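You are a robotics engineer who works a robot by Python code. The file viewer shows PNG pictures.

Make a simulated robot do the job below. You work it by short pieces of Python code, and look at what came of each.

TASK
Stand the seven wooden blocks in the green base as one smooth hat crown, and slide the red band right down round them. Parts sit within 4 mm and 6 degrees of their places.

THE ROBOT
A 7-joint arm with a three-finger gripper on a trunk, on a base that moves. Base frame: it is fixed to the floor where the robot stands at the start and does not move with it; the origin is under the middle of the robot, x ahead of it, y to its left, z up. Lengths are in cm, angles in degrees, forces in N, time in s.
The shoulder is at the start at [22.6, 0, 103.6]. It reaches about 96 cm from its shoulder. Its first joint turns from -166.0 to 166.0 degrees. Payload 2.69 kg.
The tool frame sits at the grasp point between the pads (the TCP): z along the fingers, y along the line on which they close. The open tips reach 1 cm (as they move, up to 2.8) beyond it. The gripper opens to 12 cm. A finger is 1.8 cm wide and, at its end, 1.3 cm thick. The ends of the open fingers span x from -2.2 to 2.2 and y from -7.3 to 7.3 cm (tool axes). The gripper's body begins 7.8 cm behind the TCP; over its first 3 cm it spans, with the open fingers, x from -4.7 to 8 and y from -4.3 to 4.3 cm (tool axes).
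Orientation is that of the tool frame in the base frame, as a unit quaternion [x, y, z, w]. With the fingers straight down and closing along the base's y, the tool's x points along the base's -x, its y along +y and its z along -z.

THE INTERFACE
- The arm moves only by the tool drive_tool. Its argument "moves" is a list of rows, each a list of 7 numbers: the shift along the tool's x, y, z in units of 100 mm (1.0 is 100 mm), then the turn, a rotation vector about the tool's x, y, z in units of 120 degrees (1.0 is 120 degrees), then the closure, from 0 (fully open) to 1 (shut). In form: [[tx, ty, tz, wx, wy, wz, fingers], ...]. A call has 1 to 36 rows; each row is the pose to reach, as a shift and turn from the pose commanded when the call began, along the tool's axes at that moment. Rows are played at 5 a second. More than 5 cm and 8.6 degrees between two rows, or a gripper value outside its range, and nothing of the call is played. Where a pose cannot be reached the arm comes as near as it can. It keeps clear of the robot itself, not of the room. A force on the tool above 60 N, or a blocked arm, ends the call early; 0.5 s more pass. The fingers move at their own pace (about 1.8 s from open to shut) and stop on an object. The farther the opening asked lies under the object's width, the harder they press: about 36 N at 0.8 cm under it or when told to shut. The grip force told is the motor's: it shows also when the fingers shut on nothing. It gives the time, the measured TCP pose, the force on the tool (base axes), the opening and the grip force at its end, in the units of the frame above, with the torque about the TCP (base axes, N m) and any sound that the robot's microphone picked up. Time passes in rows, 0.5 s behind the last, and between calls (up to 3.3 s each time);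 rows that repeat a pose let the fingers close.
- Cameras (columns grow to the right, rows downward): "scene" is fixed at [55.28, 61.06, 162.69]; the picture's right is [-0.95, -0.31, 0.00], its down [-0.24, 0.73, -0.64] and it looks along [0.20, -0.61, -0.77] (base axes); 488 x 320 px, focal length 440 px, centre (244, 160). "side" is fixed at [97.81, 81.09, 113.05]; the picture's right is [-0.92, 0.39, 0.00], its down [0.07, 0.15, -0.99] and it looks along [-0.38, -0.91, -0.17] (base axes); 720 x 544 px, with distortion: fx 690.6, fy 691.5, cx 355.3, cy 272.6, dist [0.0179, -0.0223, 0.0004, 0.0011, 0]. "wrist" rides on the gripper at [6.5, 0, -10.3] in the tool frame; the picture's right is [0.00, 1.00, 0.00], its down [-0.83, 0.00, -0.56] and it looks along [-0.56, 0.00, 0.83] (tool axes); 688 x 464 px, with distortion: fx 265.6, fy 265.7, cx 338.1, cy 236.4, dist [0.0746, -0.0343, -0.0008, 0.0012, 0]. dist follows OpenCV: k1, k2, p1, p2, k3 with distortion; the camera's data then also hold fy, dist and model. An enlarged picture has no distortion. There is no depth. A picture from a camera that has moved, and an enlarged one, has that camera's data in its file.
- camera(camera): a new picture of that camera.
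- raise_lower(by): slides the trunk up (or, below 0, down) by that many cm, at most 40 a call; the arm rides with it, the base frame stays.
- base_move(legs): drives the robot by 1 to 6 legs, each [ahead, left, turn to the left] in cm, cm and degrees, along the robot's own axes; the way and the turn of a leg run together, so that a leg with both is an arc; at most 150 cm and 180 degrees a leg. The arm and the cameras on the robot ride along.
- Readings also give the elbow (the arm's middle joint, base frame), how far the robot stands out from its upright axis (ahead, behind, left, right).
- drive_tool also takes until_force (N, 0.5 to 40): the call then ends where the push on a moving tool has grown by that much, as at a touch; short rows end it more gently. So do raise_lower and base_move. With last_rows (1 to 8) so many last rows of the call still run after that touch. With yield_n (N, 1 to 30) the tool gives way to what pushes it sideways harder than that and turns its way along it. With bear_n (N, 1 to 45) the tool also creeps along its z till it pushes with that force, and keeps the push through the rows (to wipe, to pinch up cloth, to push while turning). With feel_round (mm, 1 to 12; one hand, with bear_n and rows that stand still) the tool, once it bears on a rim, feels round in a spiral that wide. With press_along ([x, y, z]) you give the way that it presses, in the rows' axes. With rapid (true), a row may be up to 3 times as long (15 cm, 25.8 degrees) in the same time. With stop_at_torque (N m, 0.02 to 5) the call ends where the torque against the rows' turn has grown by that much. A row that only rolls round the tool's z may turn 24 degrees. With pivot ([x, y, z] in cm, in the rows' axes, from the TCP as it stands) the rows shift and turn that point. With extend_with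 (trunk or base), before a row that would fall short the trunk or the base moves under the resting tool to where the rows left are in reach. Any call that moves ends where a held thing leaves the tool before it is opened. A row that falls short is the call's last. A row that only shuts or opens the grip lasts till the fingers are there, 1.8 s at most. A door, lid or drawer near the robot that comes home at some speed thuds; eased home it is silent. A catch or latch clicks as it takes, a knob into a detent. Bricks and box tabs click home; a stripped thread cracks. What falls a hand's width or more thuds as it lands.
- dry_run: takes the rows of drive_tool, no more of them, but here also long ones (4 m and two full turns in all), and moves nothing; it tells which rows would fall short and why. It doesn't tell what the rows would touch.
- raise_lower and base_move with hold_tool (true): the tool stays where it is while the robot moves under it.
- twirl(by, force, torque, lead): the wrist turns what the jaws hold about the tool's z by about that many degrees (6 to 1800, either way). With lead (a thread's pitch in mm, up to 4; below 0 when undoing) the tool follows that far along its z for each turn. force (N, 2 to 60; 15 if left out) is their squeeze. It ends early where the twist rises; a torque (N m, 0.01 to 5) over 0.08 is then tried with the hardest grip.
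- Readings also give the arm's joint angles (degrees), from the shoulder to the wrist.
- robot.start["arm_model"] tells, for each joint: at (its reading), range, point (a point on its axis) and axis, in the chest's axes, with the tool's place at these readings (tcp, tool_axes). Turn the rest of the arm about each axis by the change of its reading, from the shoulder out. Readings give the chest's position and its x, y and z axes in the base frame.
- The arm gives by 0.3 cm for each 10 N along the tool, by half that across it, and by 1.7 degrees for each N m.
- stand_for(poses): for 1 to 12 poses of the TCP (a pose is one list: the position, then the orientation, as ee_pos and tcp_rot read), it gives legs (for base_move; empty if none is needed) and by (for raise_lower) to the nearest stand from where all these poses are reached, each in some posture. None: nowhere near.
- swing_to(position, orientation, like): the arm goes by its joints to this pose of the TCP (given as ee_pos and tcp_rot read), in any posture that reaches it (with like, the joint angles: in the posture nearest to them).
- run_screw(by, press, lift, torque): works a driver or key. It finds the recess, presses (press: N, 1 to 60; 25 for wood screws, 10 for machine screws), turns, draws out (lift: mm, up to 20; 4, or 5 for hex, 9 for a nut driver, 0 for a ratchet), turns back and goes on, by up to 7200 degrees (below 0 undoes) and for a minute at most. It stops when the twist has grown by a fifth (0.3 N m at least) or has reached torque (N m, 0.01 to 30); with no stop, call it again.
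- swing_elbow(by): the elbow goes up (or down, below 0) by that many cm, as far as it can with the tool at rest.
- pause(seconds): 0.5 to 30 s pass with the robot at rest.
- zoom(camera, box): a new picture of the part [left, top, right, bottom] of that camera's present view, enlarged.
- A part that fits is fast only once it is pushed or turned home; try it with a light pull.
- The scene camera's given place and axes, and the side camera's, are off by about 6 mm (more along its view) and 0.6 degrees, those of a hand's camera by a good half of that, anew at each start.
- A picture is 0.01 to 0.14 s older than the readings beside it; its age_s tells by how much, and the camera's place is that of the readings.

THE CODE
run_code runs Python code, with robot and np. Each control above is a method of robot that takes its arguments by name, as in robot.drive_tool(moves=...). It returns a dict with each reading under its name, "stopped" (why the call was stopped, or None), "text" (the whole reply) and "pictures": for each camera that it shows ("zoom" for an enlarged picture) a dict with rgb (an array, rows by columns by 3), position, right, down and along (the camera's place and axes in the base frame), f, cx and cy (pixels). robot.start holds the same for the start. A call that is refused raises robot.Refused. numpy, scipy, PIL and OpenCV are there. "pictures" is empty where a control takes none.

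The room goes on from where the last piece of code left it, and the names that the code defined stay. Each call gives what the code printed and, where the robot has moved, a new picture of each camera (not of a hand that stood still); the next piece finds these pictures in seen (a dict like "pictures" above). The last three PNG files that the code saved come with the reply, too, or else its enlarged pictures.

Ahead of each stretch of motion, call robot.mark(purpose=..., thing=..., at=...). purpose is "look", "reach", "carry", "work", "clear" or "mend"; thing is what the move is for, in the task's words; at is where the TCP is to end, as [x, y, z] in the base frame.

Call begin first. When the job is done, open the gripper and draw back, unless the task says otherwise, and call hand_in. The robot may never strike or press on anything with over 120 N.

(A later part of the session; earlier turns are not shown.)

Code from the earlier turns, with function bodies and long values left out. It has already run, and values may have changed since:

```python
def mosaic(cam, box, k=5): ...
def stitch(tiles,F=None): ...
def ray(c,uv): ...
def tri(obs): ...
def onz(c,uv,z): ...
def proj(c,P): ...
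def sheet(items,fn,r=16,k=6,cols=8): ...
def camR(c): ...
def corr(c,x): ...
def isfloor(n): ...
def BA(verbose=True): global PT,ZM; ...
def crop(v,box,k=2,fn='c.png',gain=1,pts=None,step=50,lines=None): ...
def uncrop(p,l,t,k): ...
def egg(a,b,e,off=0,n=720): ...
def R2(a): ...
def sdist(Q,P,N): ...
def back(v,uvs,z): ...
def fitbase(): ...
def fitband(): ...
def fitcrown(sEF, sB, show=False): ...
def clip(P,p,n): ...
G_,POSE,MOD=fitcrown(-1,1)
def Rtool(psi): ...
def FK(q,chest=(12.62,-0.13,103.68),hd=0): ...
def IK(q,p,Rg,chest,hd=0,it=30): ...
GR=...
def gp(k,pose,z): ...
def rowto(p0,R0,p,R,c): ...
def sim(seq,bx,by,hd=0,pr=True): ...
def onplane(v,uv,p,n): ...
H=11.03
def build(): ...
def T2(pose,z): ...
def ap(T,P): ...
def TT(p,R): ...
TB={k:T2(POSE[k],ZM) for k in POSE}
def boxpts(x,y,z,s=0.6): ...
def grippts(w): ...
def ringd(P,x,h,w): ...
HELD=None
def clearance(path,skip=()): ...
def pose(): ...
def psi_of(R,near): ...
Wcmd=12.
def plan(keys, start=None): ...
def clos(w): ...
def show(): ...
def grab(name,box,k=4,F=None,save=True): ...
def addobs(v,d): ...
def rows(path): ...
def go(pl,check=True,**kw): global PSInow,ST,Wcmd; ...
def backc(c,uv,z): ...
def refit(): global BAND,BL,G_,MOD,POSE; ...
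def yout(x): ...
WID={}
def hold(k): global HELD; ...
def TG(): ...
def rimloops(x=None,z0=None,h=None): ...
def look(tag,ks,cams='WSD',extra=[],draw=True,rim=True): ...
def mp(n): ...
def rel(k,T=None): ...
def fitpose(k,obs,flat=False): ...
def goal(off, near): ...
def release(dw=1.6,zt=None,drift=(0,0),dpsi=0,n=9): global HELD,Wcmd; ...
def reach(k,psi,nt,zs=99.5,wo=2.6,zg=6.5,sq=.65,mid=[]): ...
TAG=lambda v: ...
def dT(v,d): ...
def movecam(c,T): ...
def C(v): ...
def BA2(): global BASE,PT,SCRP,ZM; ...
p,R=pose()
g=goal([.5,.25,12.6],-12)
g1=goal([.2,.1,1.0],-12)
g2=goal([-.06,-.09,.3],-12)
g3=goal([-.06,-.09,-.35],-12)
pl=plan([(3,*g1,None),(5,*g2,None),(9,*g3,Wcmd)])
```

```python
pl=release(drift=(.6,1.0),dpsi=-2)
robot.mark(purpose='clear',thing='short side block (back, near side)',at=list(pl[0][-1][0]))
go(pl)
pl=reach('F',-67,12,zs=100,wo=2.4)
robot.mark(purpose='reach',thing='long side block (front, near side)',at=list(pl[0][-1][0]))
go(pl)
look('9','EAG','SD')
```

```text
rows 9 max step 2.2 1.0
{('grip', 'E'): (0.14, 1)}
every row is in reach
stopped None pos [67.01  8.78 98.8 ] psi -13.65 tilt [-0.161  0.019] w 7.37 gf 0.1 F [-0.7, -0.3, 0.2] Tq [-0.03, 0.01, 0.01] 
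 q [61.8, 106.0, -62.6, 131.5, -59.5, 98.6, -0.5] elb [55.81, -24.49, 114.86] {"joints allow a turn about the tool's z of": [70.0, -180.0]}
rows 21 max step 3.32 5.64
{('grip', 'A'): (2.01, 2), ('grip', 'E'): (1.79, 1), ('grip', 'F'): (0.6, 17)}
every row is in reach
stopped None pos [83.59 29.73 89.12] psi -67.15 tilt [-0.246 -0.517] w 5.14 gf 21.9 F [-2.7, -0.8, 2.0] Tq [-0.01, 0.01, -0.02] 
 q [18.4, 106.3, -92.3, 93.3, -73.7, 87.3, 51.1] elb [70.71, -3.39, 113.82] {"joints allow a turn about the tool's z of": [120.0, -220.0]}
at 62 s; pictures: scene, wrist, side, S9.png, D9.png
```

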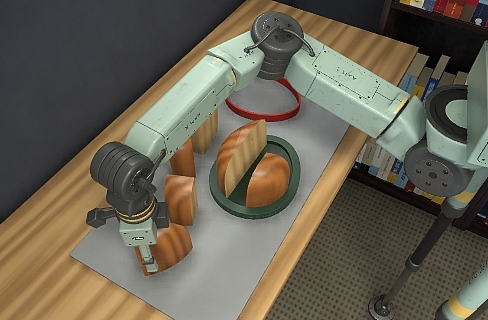

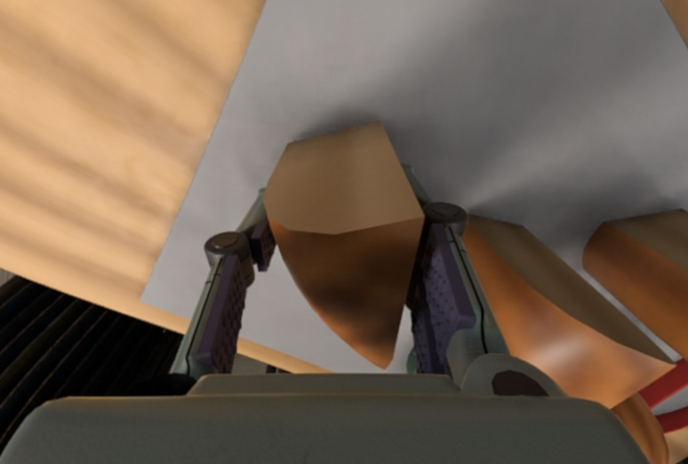

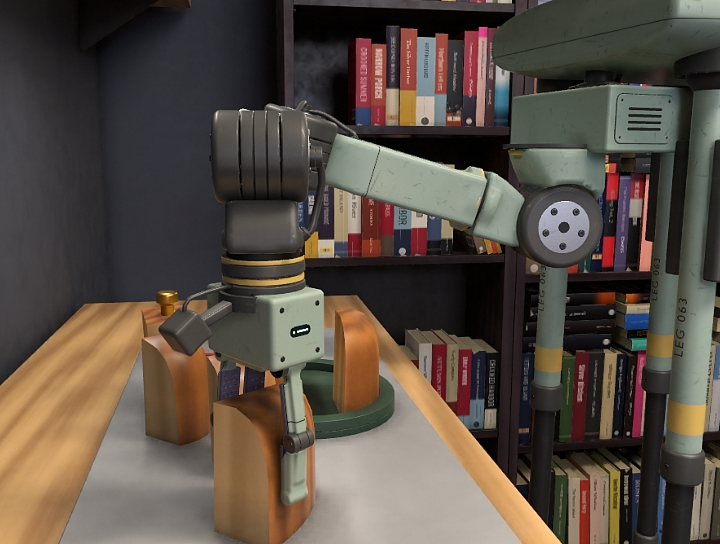

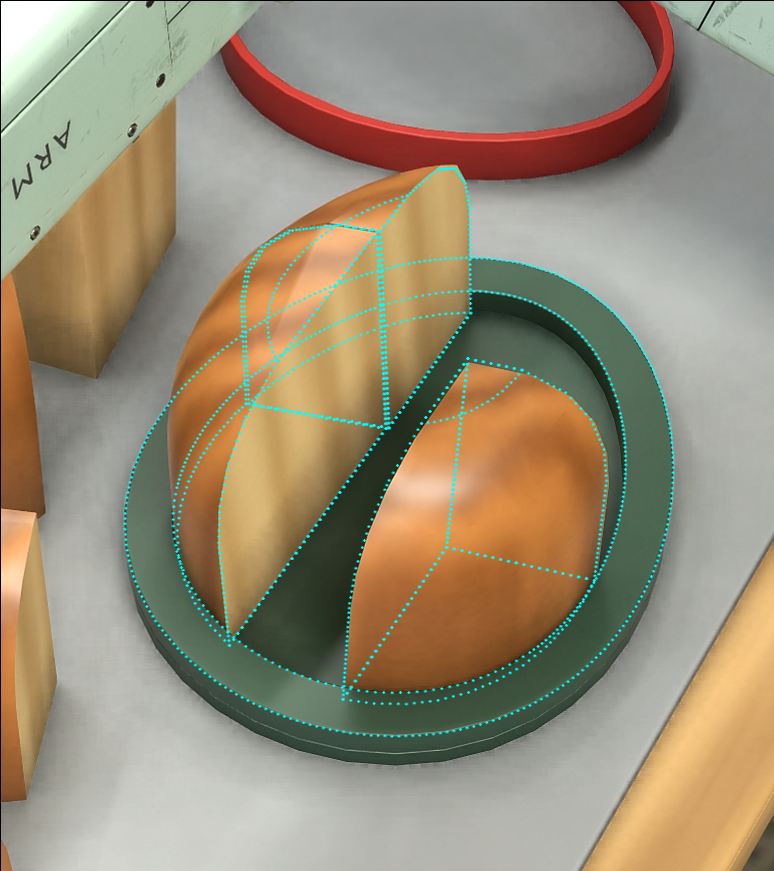

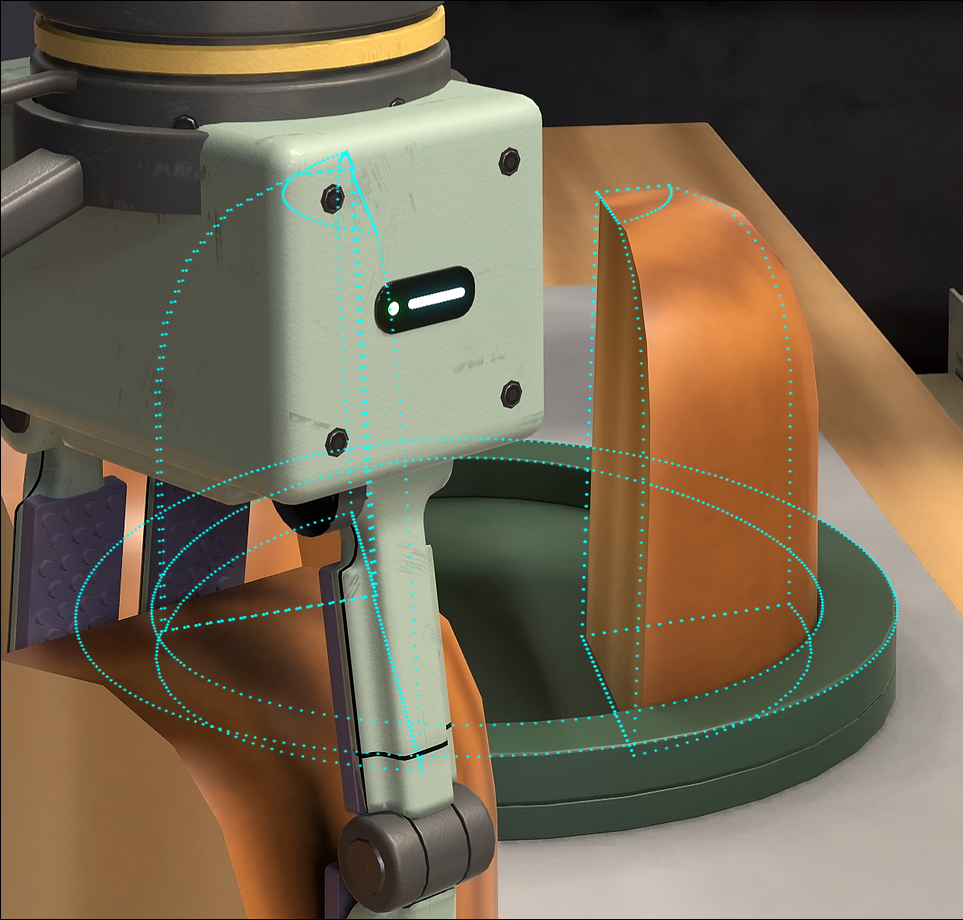

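```python
fitpose('E',{'S9':{'tc':(468,362)},'D9':{'tc':(599,195),'bc':(586,638)}},True)
hold('F')
p,R=pose();g=goal([1.3,.5,12.6],-12);g2=goal([.7,.7,2.2],-12);print(g2)
pl=plan([(2,p[0],p[1],None,-67,None),(6,p[0]-2.8,p[1]-1.5,p[2]+11.3,None,None),(9,None,None,p[2]+14,None,None),(15,None,None,p[2]+14,g[3]-2,None),(17,g[0],g[1],p[2]+13,g[3],None),(23,*g2,Wcmd)])
c=clearance(pl[0]);print(c)
assert min(v[0] for v in c.values())>.7
robot.mark(purpose='carry',thing='long side block (front, near side)',at=list(goal([0,0,0],-12)[:3]))
go(pl)
look('10','FE')
```

```text
E delta [-0.123 -0.092 -0.007 -0.019  0.006  0.629] res [-0.9 -0.1  1.1 -1.8 -0.6  0.2] rel (array([-0.14, -0.03, -0.01]), array([-0.02,  0.01,  0.57]))
(66.20333329179014, 1.5827662627700596, 92.12137295517772, -11.985167906723381)
rows 23 max step 3.99 5.73
{('held', 'A'): (2.26, 12), ('held', 'E'): (0.97, 23), ('grip', 'E'): (1.81, 23), ('held', 'rim'): (1.0, 23)}
every row is in reach
stopped None pos [66.19  1.65 91.92] psi -11.93 tilt [0.051 0.483] w 5.14 gf 21.7 F [0.8, 0.0, -2.0] Tq [0.02, 0.03, -0.01] 
 q [76.8, 101.3, -70.8, 138.8, -68.0, 93.3, -13.5] elb [47.69, -29.52, 111.84] {"joints allow a turn about the tool's z of": [70.0, -160.0]}
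at 67 s; pictures: scene, wrist, side, W10.png, S10.png, D10.png
```

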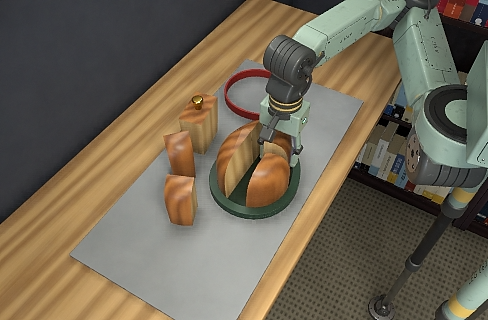

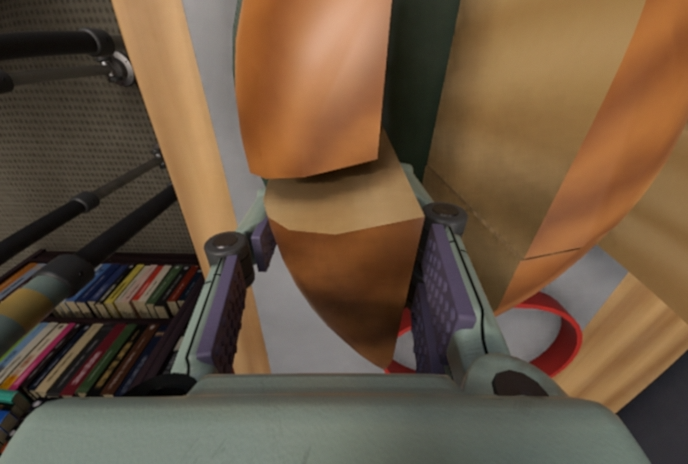

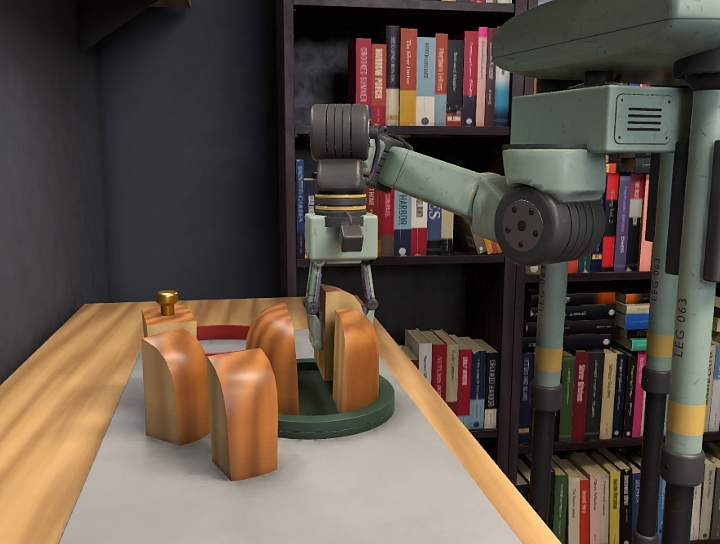

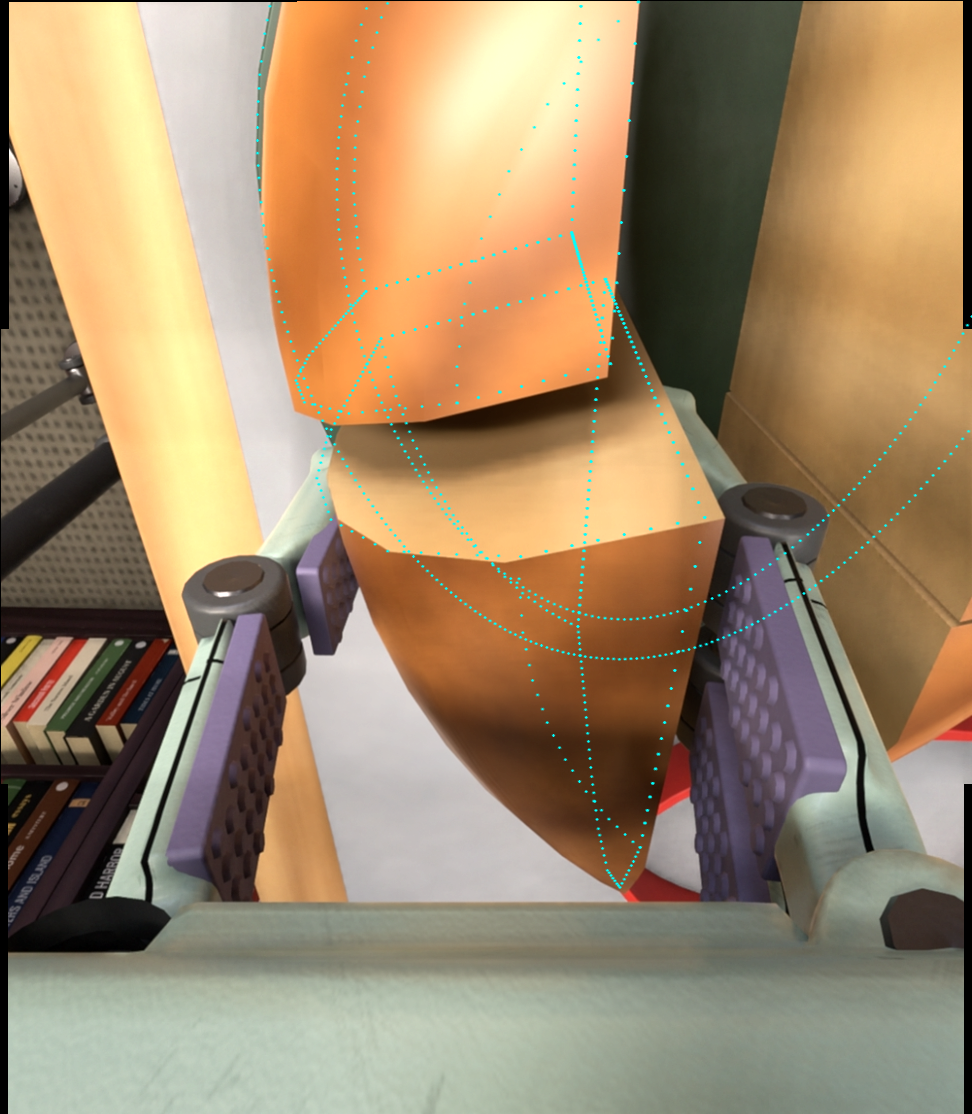

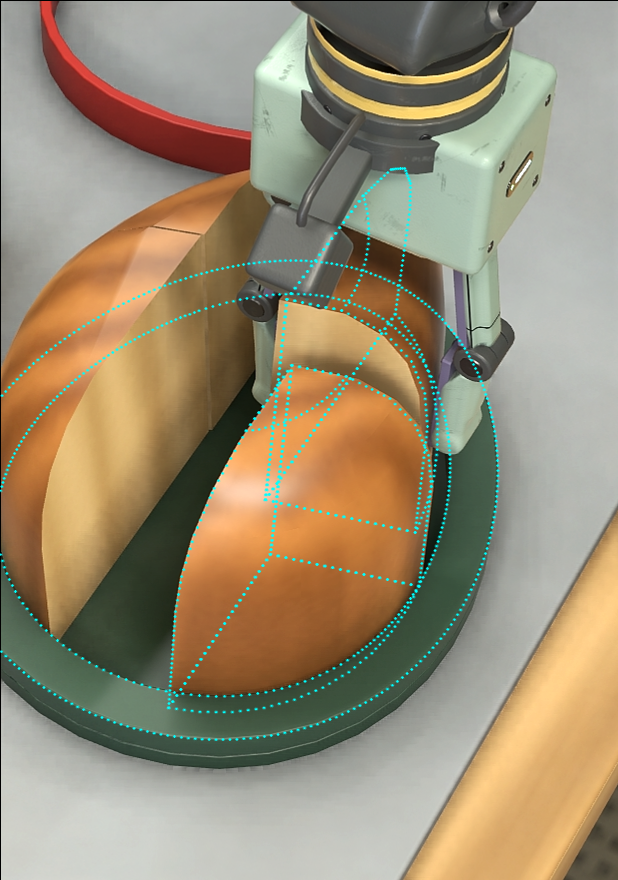

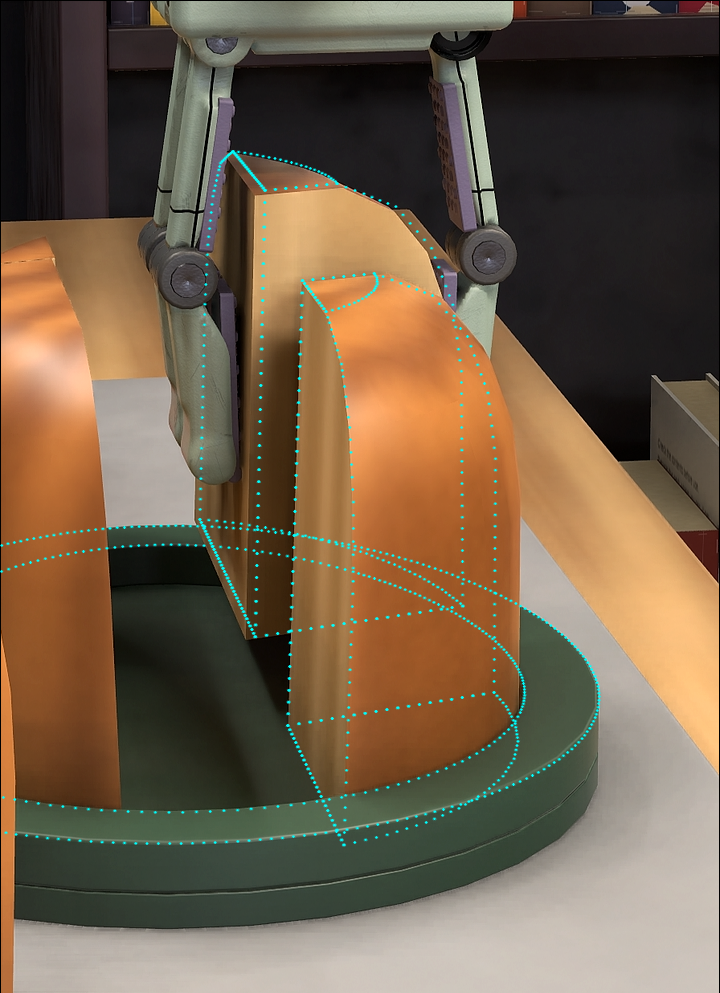

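```python
fitpose('F',{'S10':{'tc':(280,299)},'D10':{'tc':(254,195),'bc':(247,639),'bt':(195,521)},'W10':{'tc':(724,518)}})
g1=goal([.18,.5,1.1],-12);g2=goal([.06,-.1,.3],-12);g3=goal([.06,-.12,-.35],-12)
pl=plan([(3,*g1,None),(6,*g2,None),(10,*g3,Wcmd)]);print(clearance(pl[0]))
go(pl,until_force=5)
print(rel('F',TT(*pose())@HELD[1]))
look('11','FE','SD')
```

```text
F delta [ 0.034  0.189 -0.081 -0.324 -0.233 -0.381] res [ 0.2 -1.2  0.3 -0.6  0.1  1.3 -0.  -0.4  0.3 -0.9] rel (array([0.64, 0.83, 1.92]), array([-0.76,  0.67, -0.32]))
rows 10 max step 0.42 0.16
{('grip', 'E'): (1.02, 10), ('held', 'E'): (0.12, 6), ('held', 'rim'): (0.05, 9), ('grip', 'rim'): (2.22, 10)}
every row is in reach
stopped stopped in row 9: the force on the tool changed by as much as was asked; the commanded pose now lies on the row's line, as far along as the tool got pos [65.35  2.58 90.03] psi -12.09 tilt [ 0.322 -0.034] w 5.14 gf 21.4 F [0.0, 0.1, -2.2] Tq [0.02, -0.01, 0.0] 
 q [75.9, 101.0, -73.5, 141.6, -70.5, 91.4, -10.6] elb [48.59, -29.66, 111.35] {"joints allow a turn about the tool's z of": [80.0, -160.0], 'stopped in row 9': "the force on the tool changed by as much as was asked; the commanded pose now lies on the row's line, as far along as the tool got"}
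(array([-0.05, -0.15,  0.03]), array([-0.39,  0.23, -0.48]))
at 70 s; pictures: scene, wrist, side, S11.png, D11.png
```

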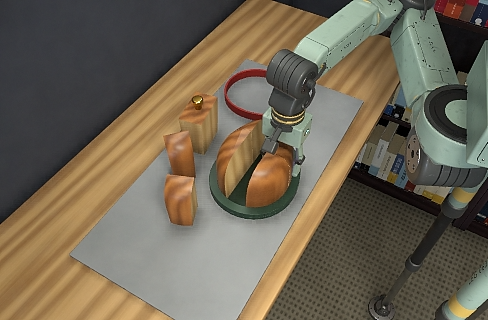

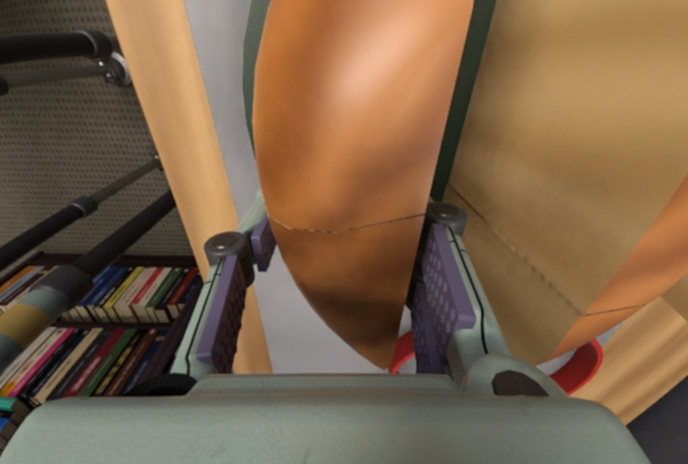

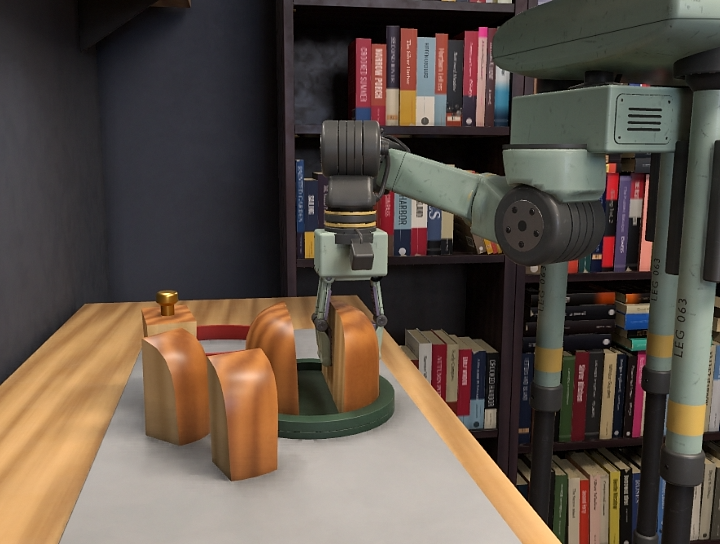

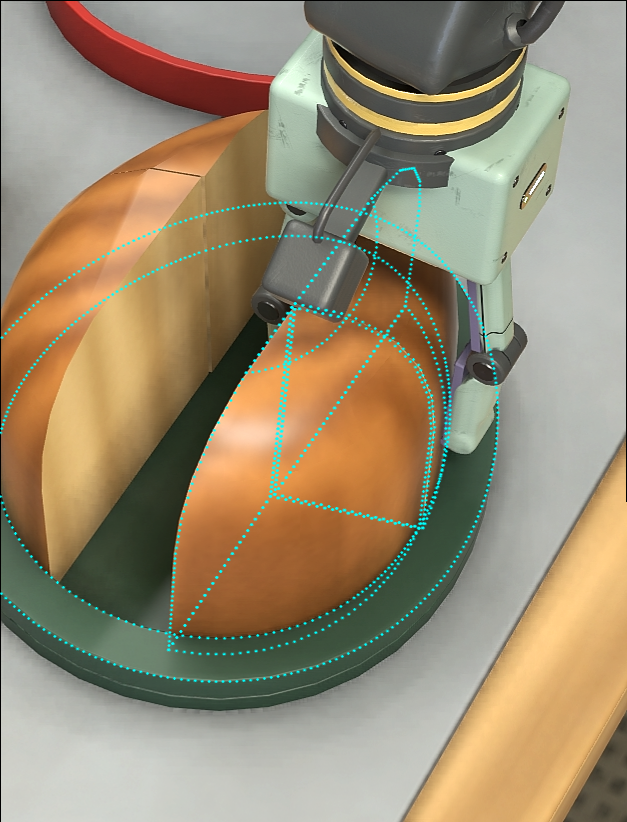

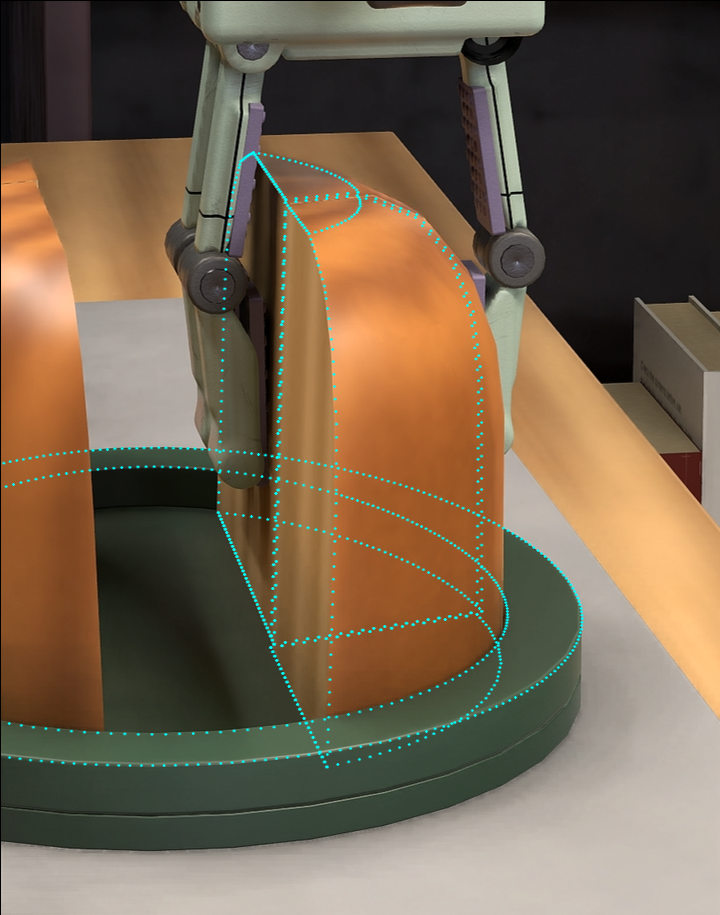

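```python
pl=release(drift=(.6,.8),dpsi=2)
robot.mark(purpose='clear',thing='long side block (front, near side)',at=list(pl[0][-1][0]))
go(pl)
for k,s in(('B',1),('C',-1)):
    xi=G_[6]+s*(G_[4]+(G_[5]-G_[4])*3.8/H);xo=s*(G_[0]-.03);GR[k]=(((xi+xo)/2,0),GR[k][1]);WID[k]=abs(xo-xi)
print(GR['B'],GR['C'],WID)
pl=reach('C',99,17,zs=100,wo=2.4)
robot.mark(purpose='reach',thing='blunt end block',at=list(pl[0][-1][0]))
go(pl)
look('12','EFAG','SD');look('12','C','W')
```

```text
rows 9 max step 2.26 1.0
{('grip', 'E'): (0.96, 1), ('grip', 'F'): (0.14, 1)}
every row is in reach
stopped None pos [66.01  3.4  98.58] psi -10.07 tilt [-0.014 -0.162] w 7.08 gf 0.1 F [0.0, 0.2, 0.1] Tq [0.0, 0.0, 0.0] 
 q [73.5, 106.4, -61.4, 133.7, -58.3, 98.0, -13.4] elb [49.02, -28.17, 115.25] {"joints allow a turn about the tool's z of": [40.0, -160.0]}
((np.float64(6.875030239914681), 0), 0) ((np.float64(-7.0682119149103375), 0), 180) {'G': np.float64(4.704966409711001), 'A': np.float64(5.389505099773511), 'E': np.float64(5.327923977520763), 'F': np.float64(5.136262773406888), 'B': np.float64(5.477110026065453), 'C': np.float64(5.090746676074139)}
rows 26 max step 1.95 7.87
{('grip', 'A'): (1.8, 3), ('grip', 'E'): (1.55, 1), ('grip', 'F'): (1.64, 1), ('grip', 'G'): (1.79, 2), ('grip', 'C'): (0.56, 22)}
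every row is in reach
stopped None pos [82.76 17.9  89.22] psi 99.29 tilt [-0.343 -0.028] w 5.15 gf 26.6 F [-0.2, -1.1, 0.7] Tq [-0.01, 0.02, 0.03] 
 q [36.4, 97.2, -82.0, 105.7, -80.7, 95.8, -119.2] elb [67.23, -14.48, 108.16] {"joints allow a turn about the tool's z of": [300.0, -50.0]}
at 78 s; pictures: scene, wrist, side, S12.png, D12.png, W12.png
```

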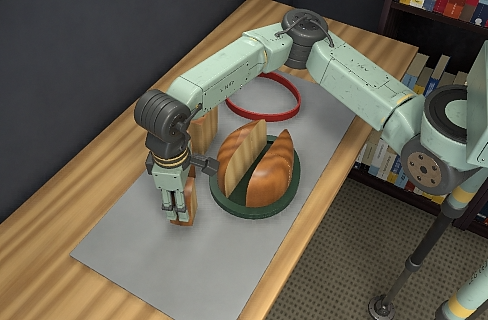

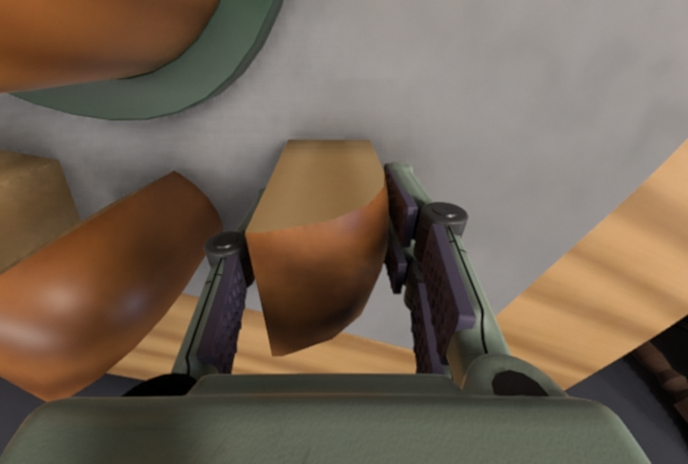

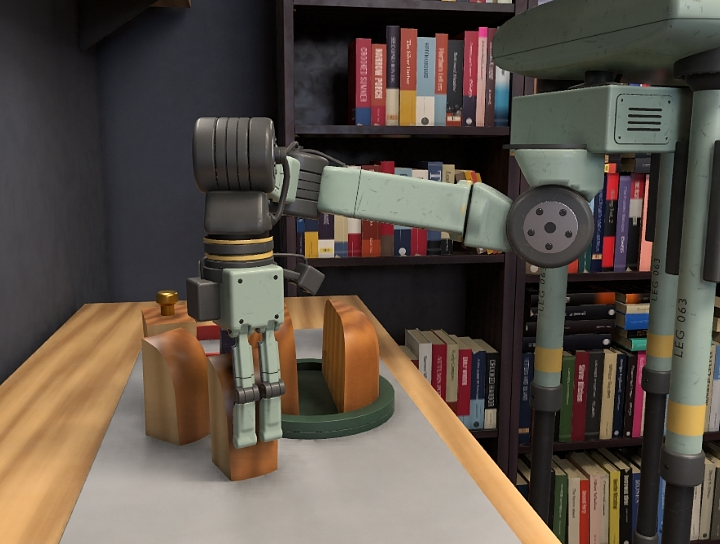

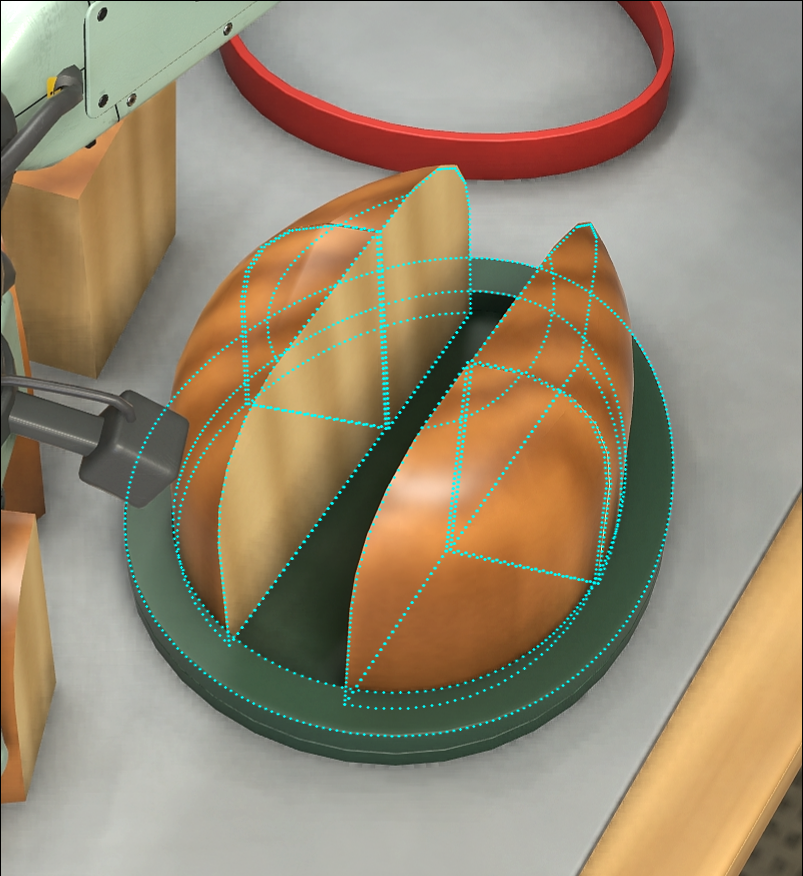

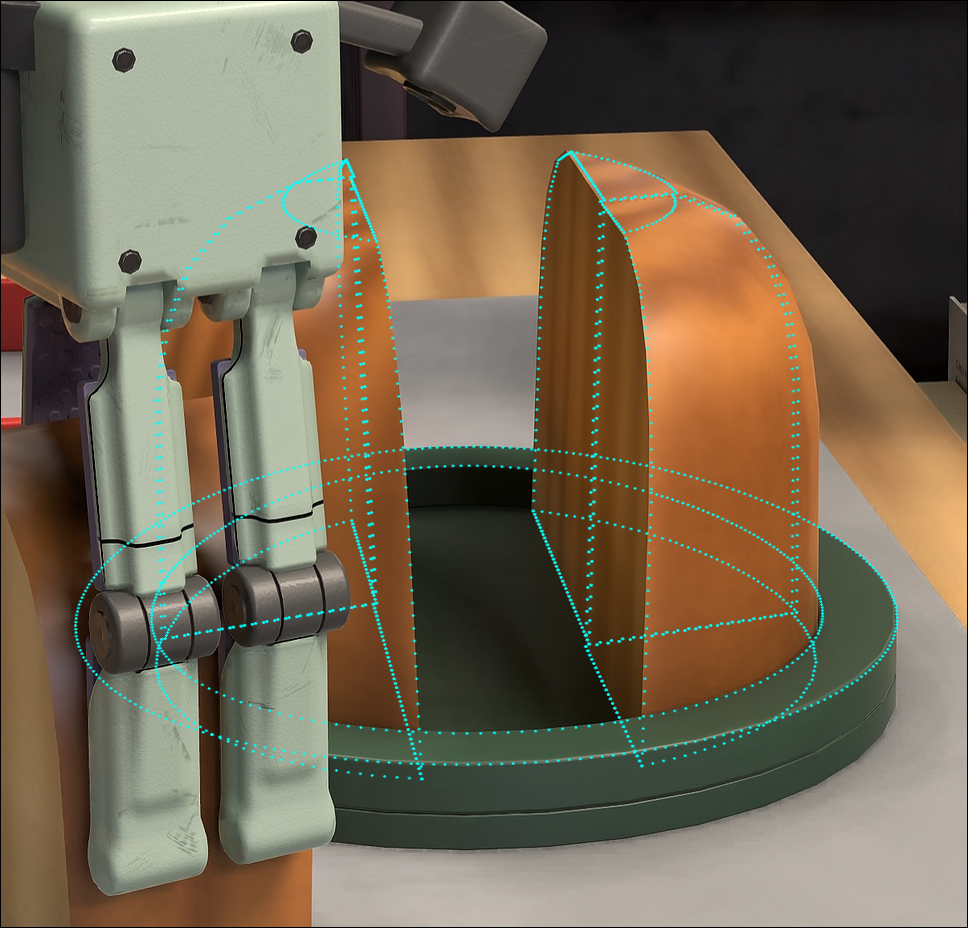

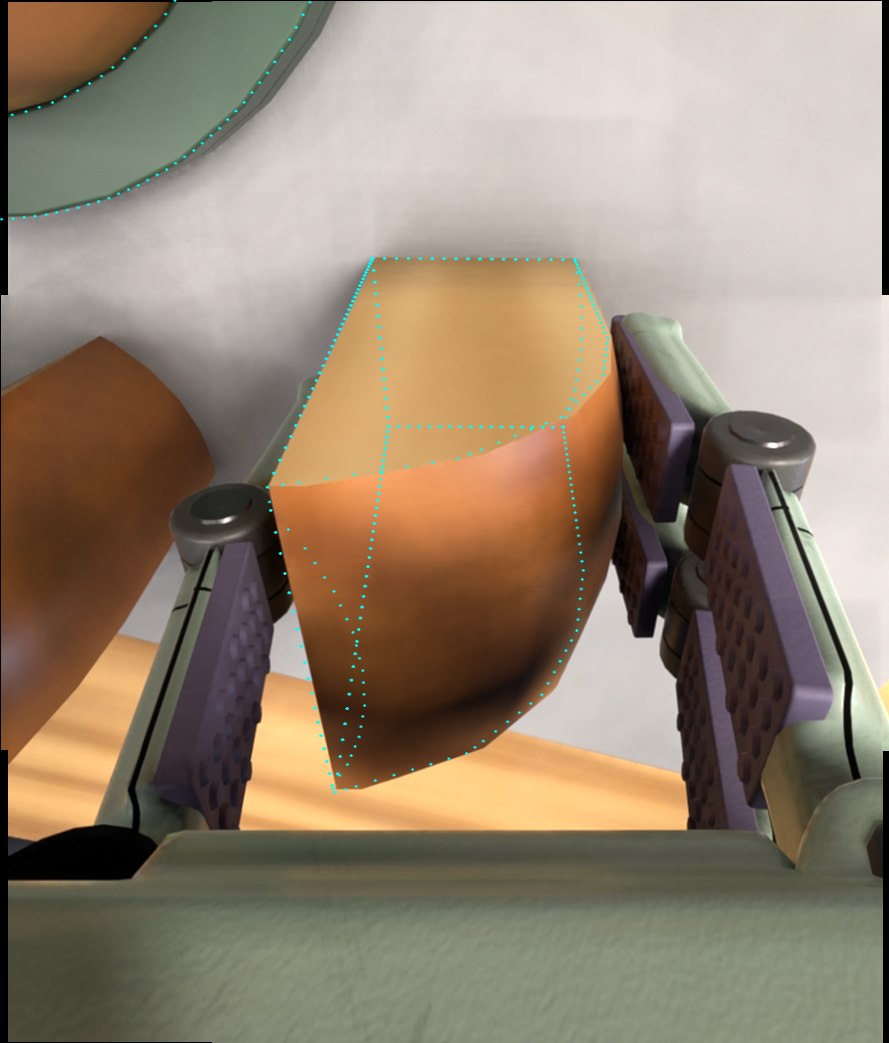

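```python
hold('C')
p,R=pose();g=goal([-3.8,.04,10.3],78);print(g)
pl=plan([(2,p[0],p[1],p[2]+2,99,None),(6,79.3,17.4,p[2]+9.3,None,None),(11,*g,Wcmd)])
c=clearance(pl[0]);print(c)
assert min(v[0] for v in c.values())>.5
robot.mark(purpose='carry',thing='blunt end block',at=list(goal([0,0,0],78)[:3]))
go(pl)
look('13','CEA')
```

```text
(73.15740620899133, 13.916699721885285, 100.32274644659778, 78.12167564382042)
rows 11 max step 2.41 3.41
{('held', 'A'): (0.62, 11), ('held', 'E'): (0.53, 11)}
every row is in reach
stopped None pos [ 73.08  13.93 100.34] psi 78.18 tilt [0.126 0.102] w 5.15 gf 27.1 F [0.3, 0.1, -1.5] Tq [0.04, -0.02, 0.0] 
 q [48.2, 106.6, -66.5, 118.7, -63.8, 101.3, -91.7] elb [61.78, -19.56, 115.43] {"joints allow a turn about the tool's z of": [270.0, -80.0]}
at 81 s; pictures: scene, wrist, side, W13.png, S13.png, D13.png
```

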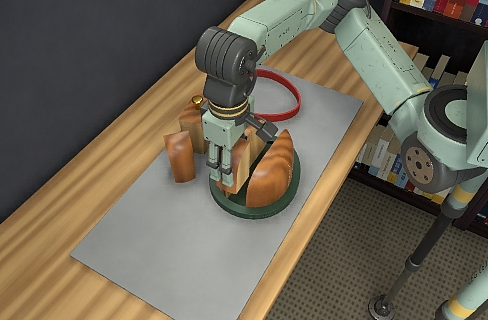

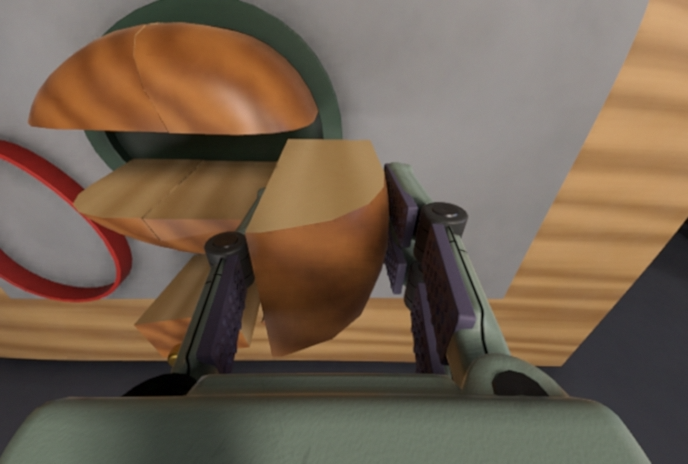

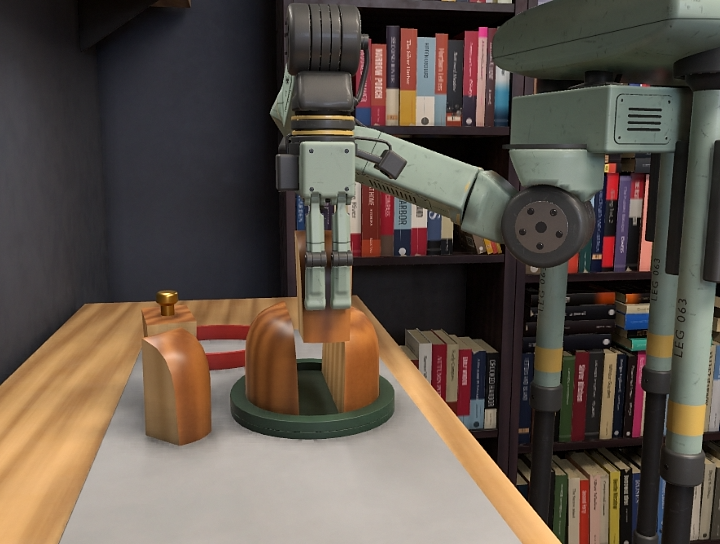

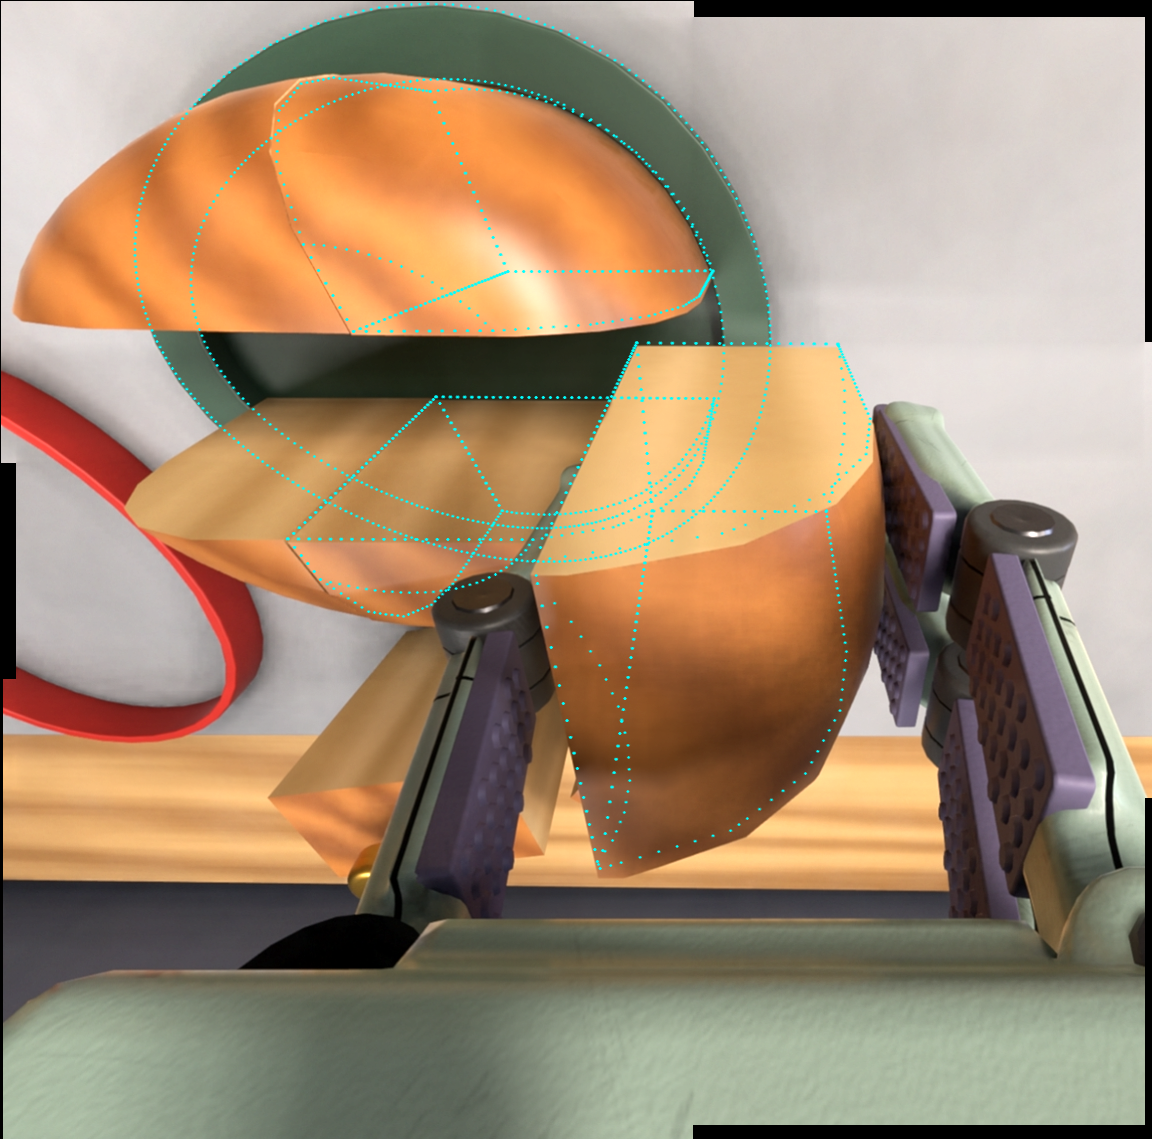

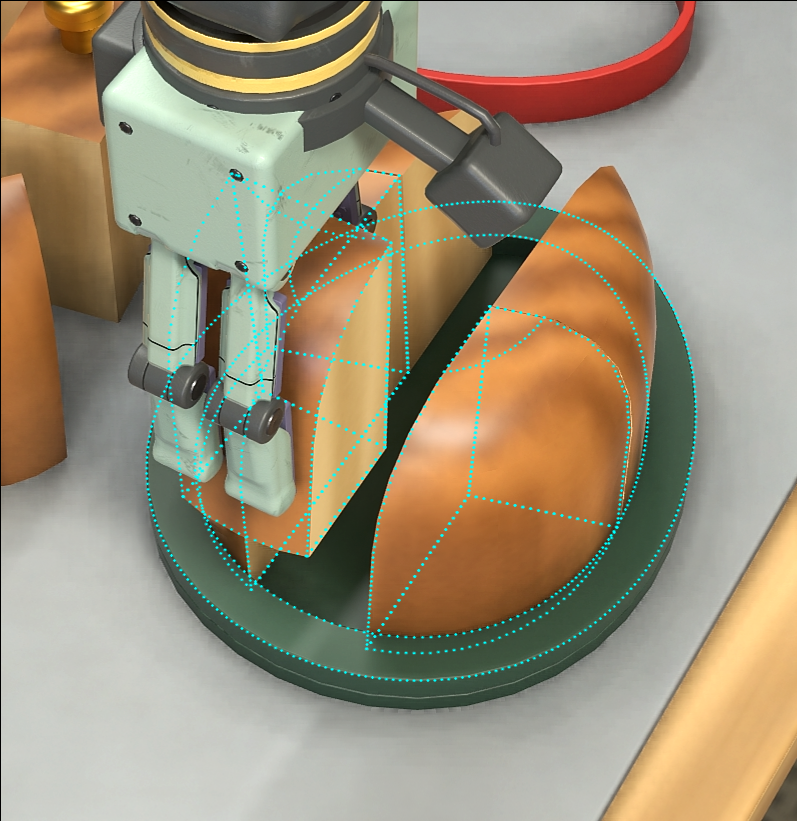

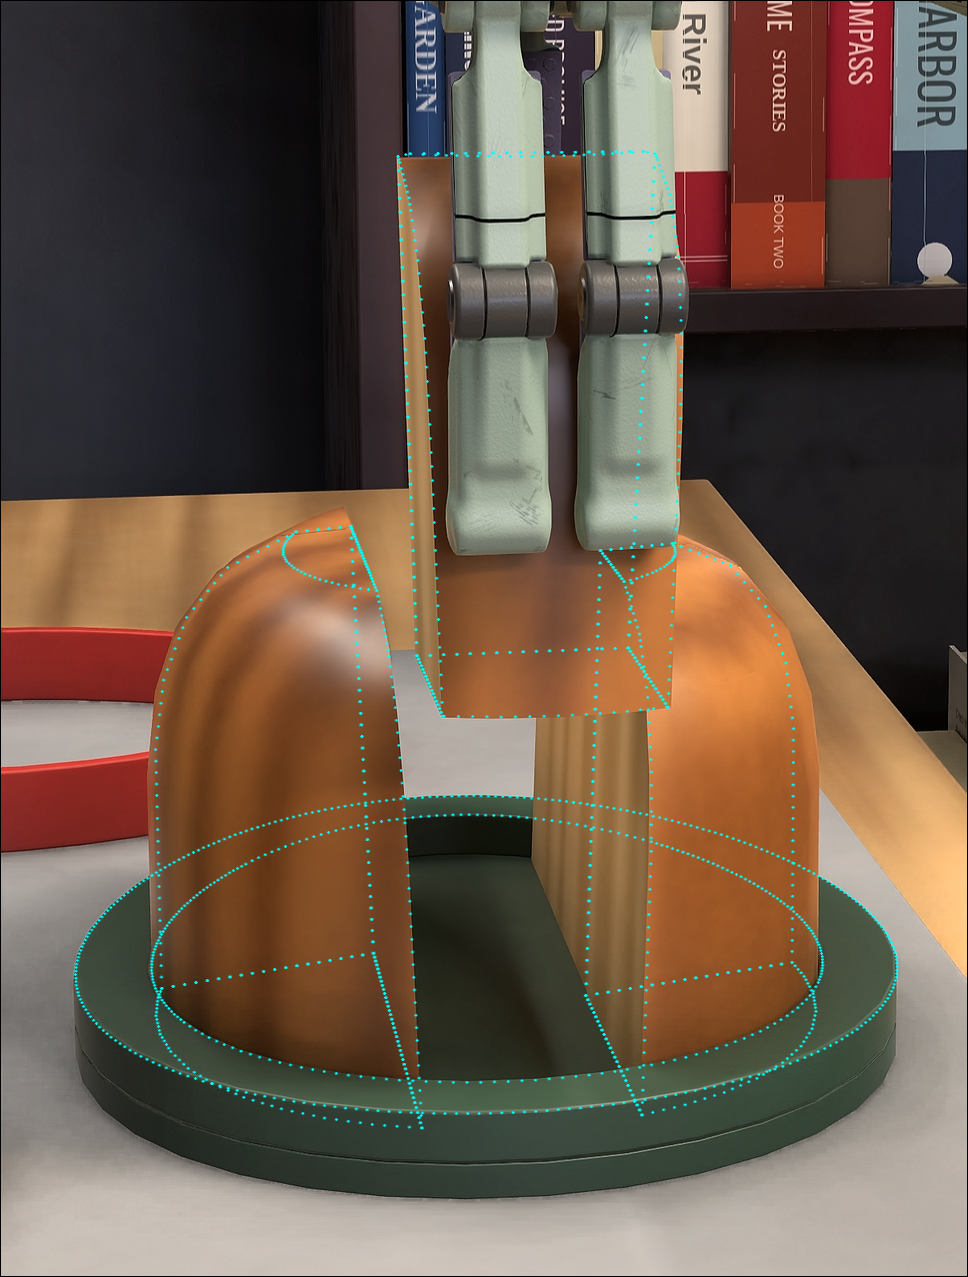

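```python
fitpose('C',{'S13':{'bo2':(308,557),'b2':(385,448),'bo1':(182,498)},'D13':{'t1':(397,157),'bo1':(441,717),'bo2':(671,707),'b1':(415,654)}})
y=.06
pl=plan([(4,*goal([-1.2,y,8.4],78),None),(8,*goal([.3,y,4.8],78),None),(12,*goal([.25,y,1.1],78),None),(14,*goal([-.05,y,.35],78),None),(18,*goal([-.05,y,-.35],78),Wcmd)]);print(clearance(pl[0]))
go(pl,until_force=6)
print(rel('C',TT(*pose())@HELD[1]))
look('14','C','WD',draw=False)
```

```text
C delta [-0.042 -0.    -0.018 -0.107 -0.245  0.308] res [-0.9 -0.5 -1.  -1.2  0.6 -0.5 -0.1 -2.4  2.5  0.5 -2.4  0.7  1.4  2.1] rel (array([-3.83, -0.04, 10.3 ]), array([ 0.34, -0.15,  0.36]))
rows 18 max step 1.07 0.13
{('held', 'A'): (0.05, 17), ('held', 'E'): (0.05, 17), ('grip', 'A'): (0.34, 18), ('grip', 'E'): (0.39, 18), ('grip', 'F'): (1.66, 17), ('held', 'F'): (1.98, 8), ('held', 'rim'): (0.16, 14), ('grip', 'rim'): (2.26, 18)}
every row is in reach
stopped stopped in row 18: the force on the tool changed by as much as was asked; the commanded pose now lies on the row's line, as far along as the tool got pos [72.3  10.23 90.07] psi 77.71 tilt [0.126 0.102] w 5.15 gf 27.5 F [0.4, 0.7, 0.2] Tq [-0.01, -0.01, -0.01] 
 q [55.2, 97.6, -76.6, 128.7, -75.7, 95.5, -92.9] elb [59.61, -23.54, 109.25] {"joints allow a turn about the tool's z of": [270.0, -80.0], 'stopped in row 18': "the force on the tool changed by as much as was asked; the commanded pose now lies on the row's line, as far along as the tool got"}
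(array([-0.05, -0.02,  0.03]), array([ 0.34, -0.15, -0.1 ]))
at 87 s; pictures: scene, wrist, side, W14.png, D14.png
```

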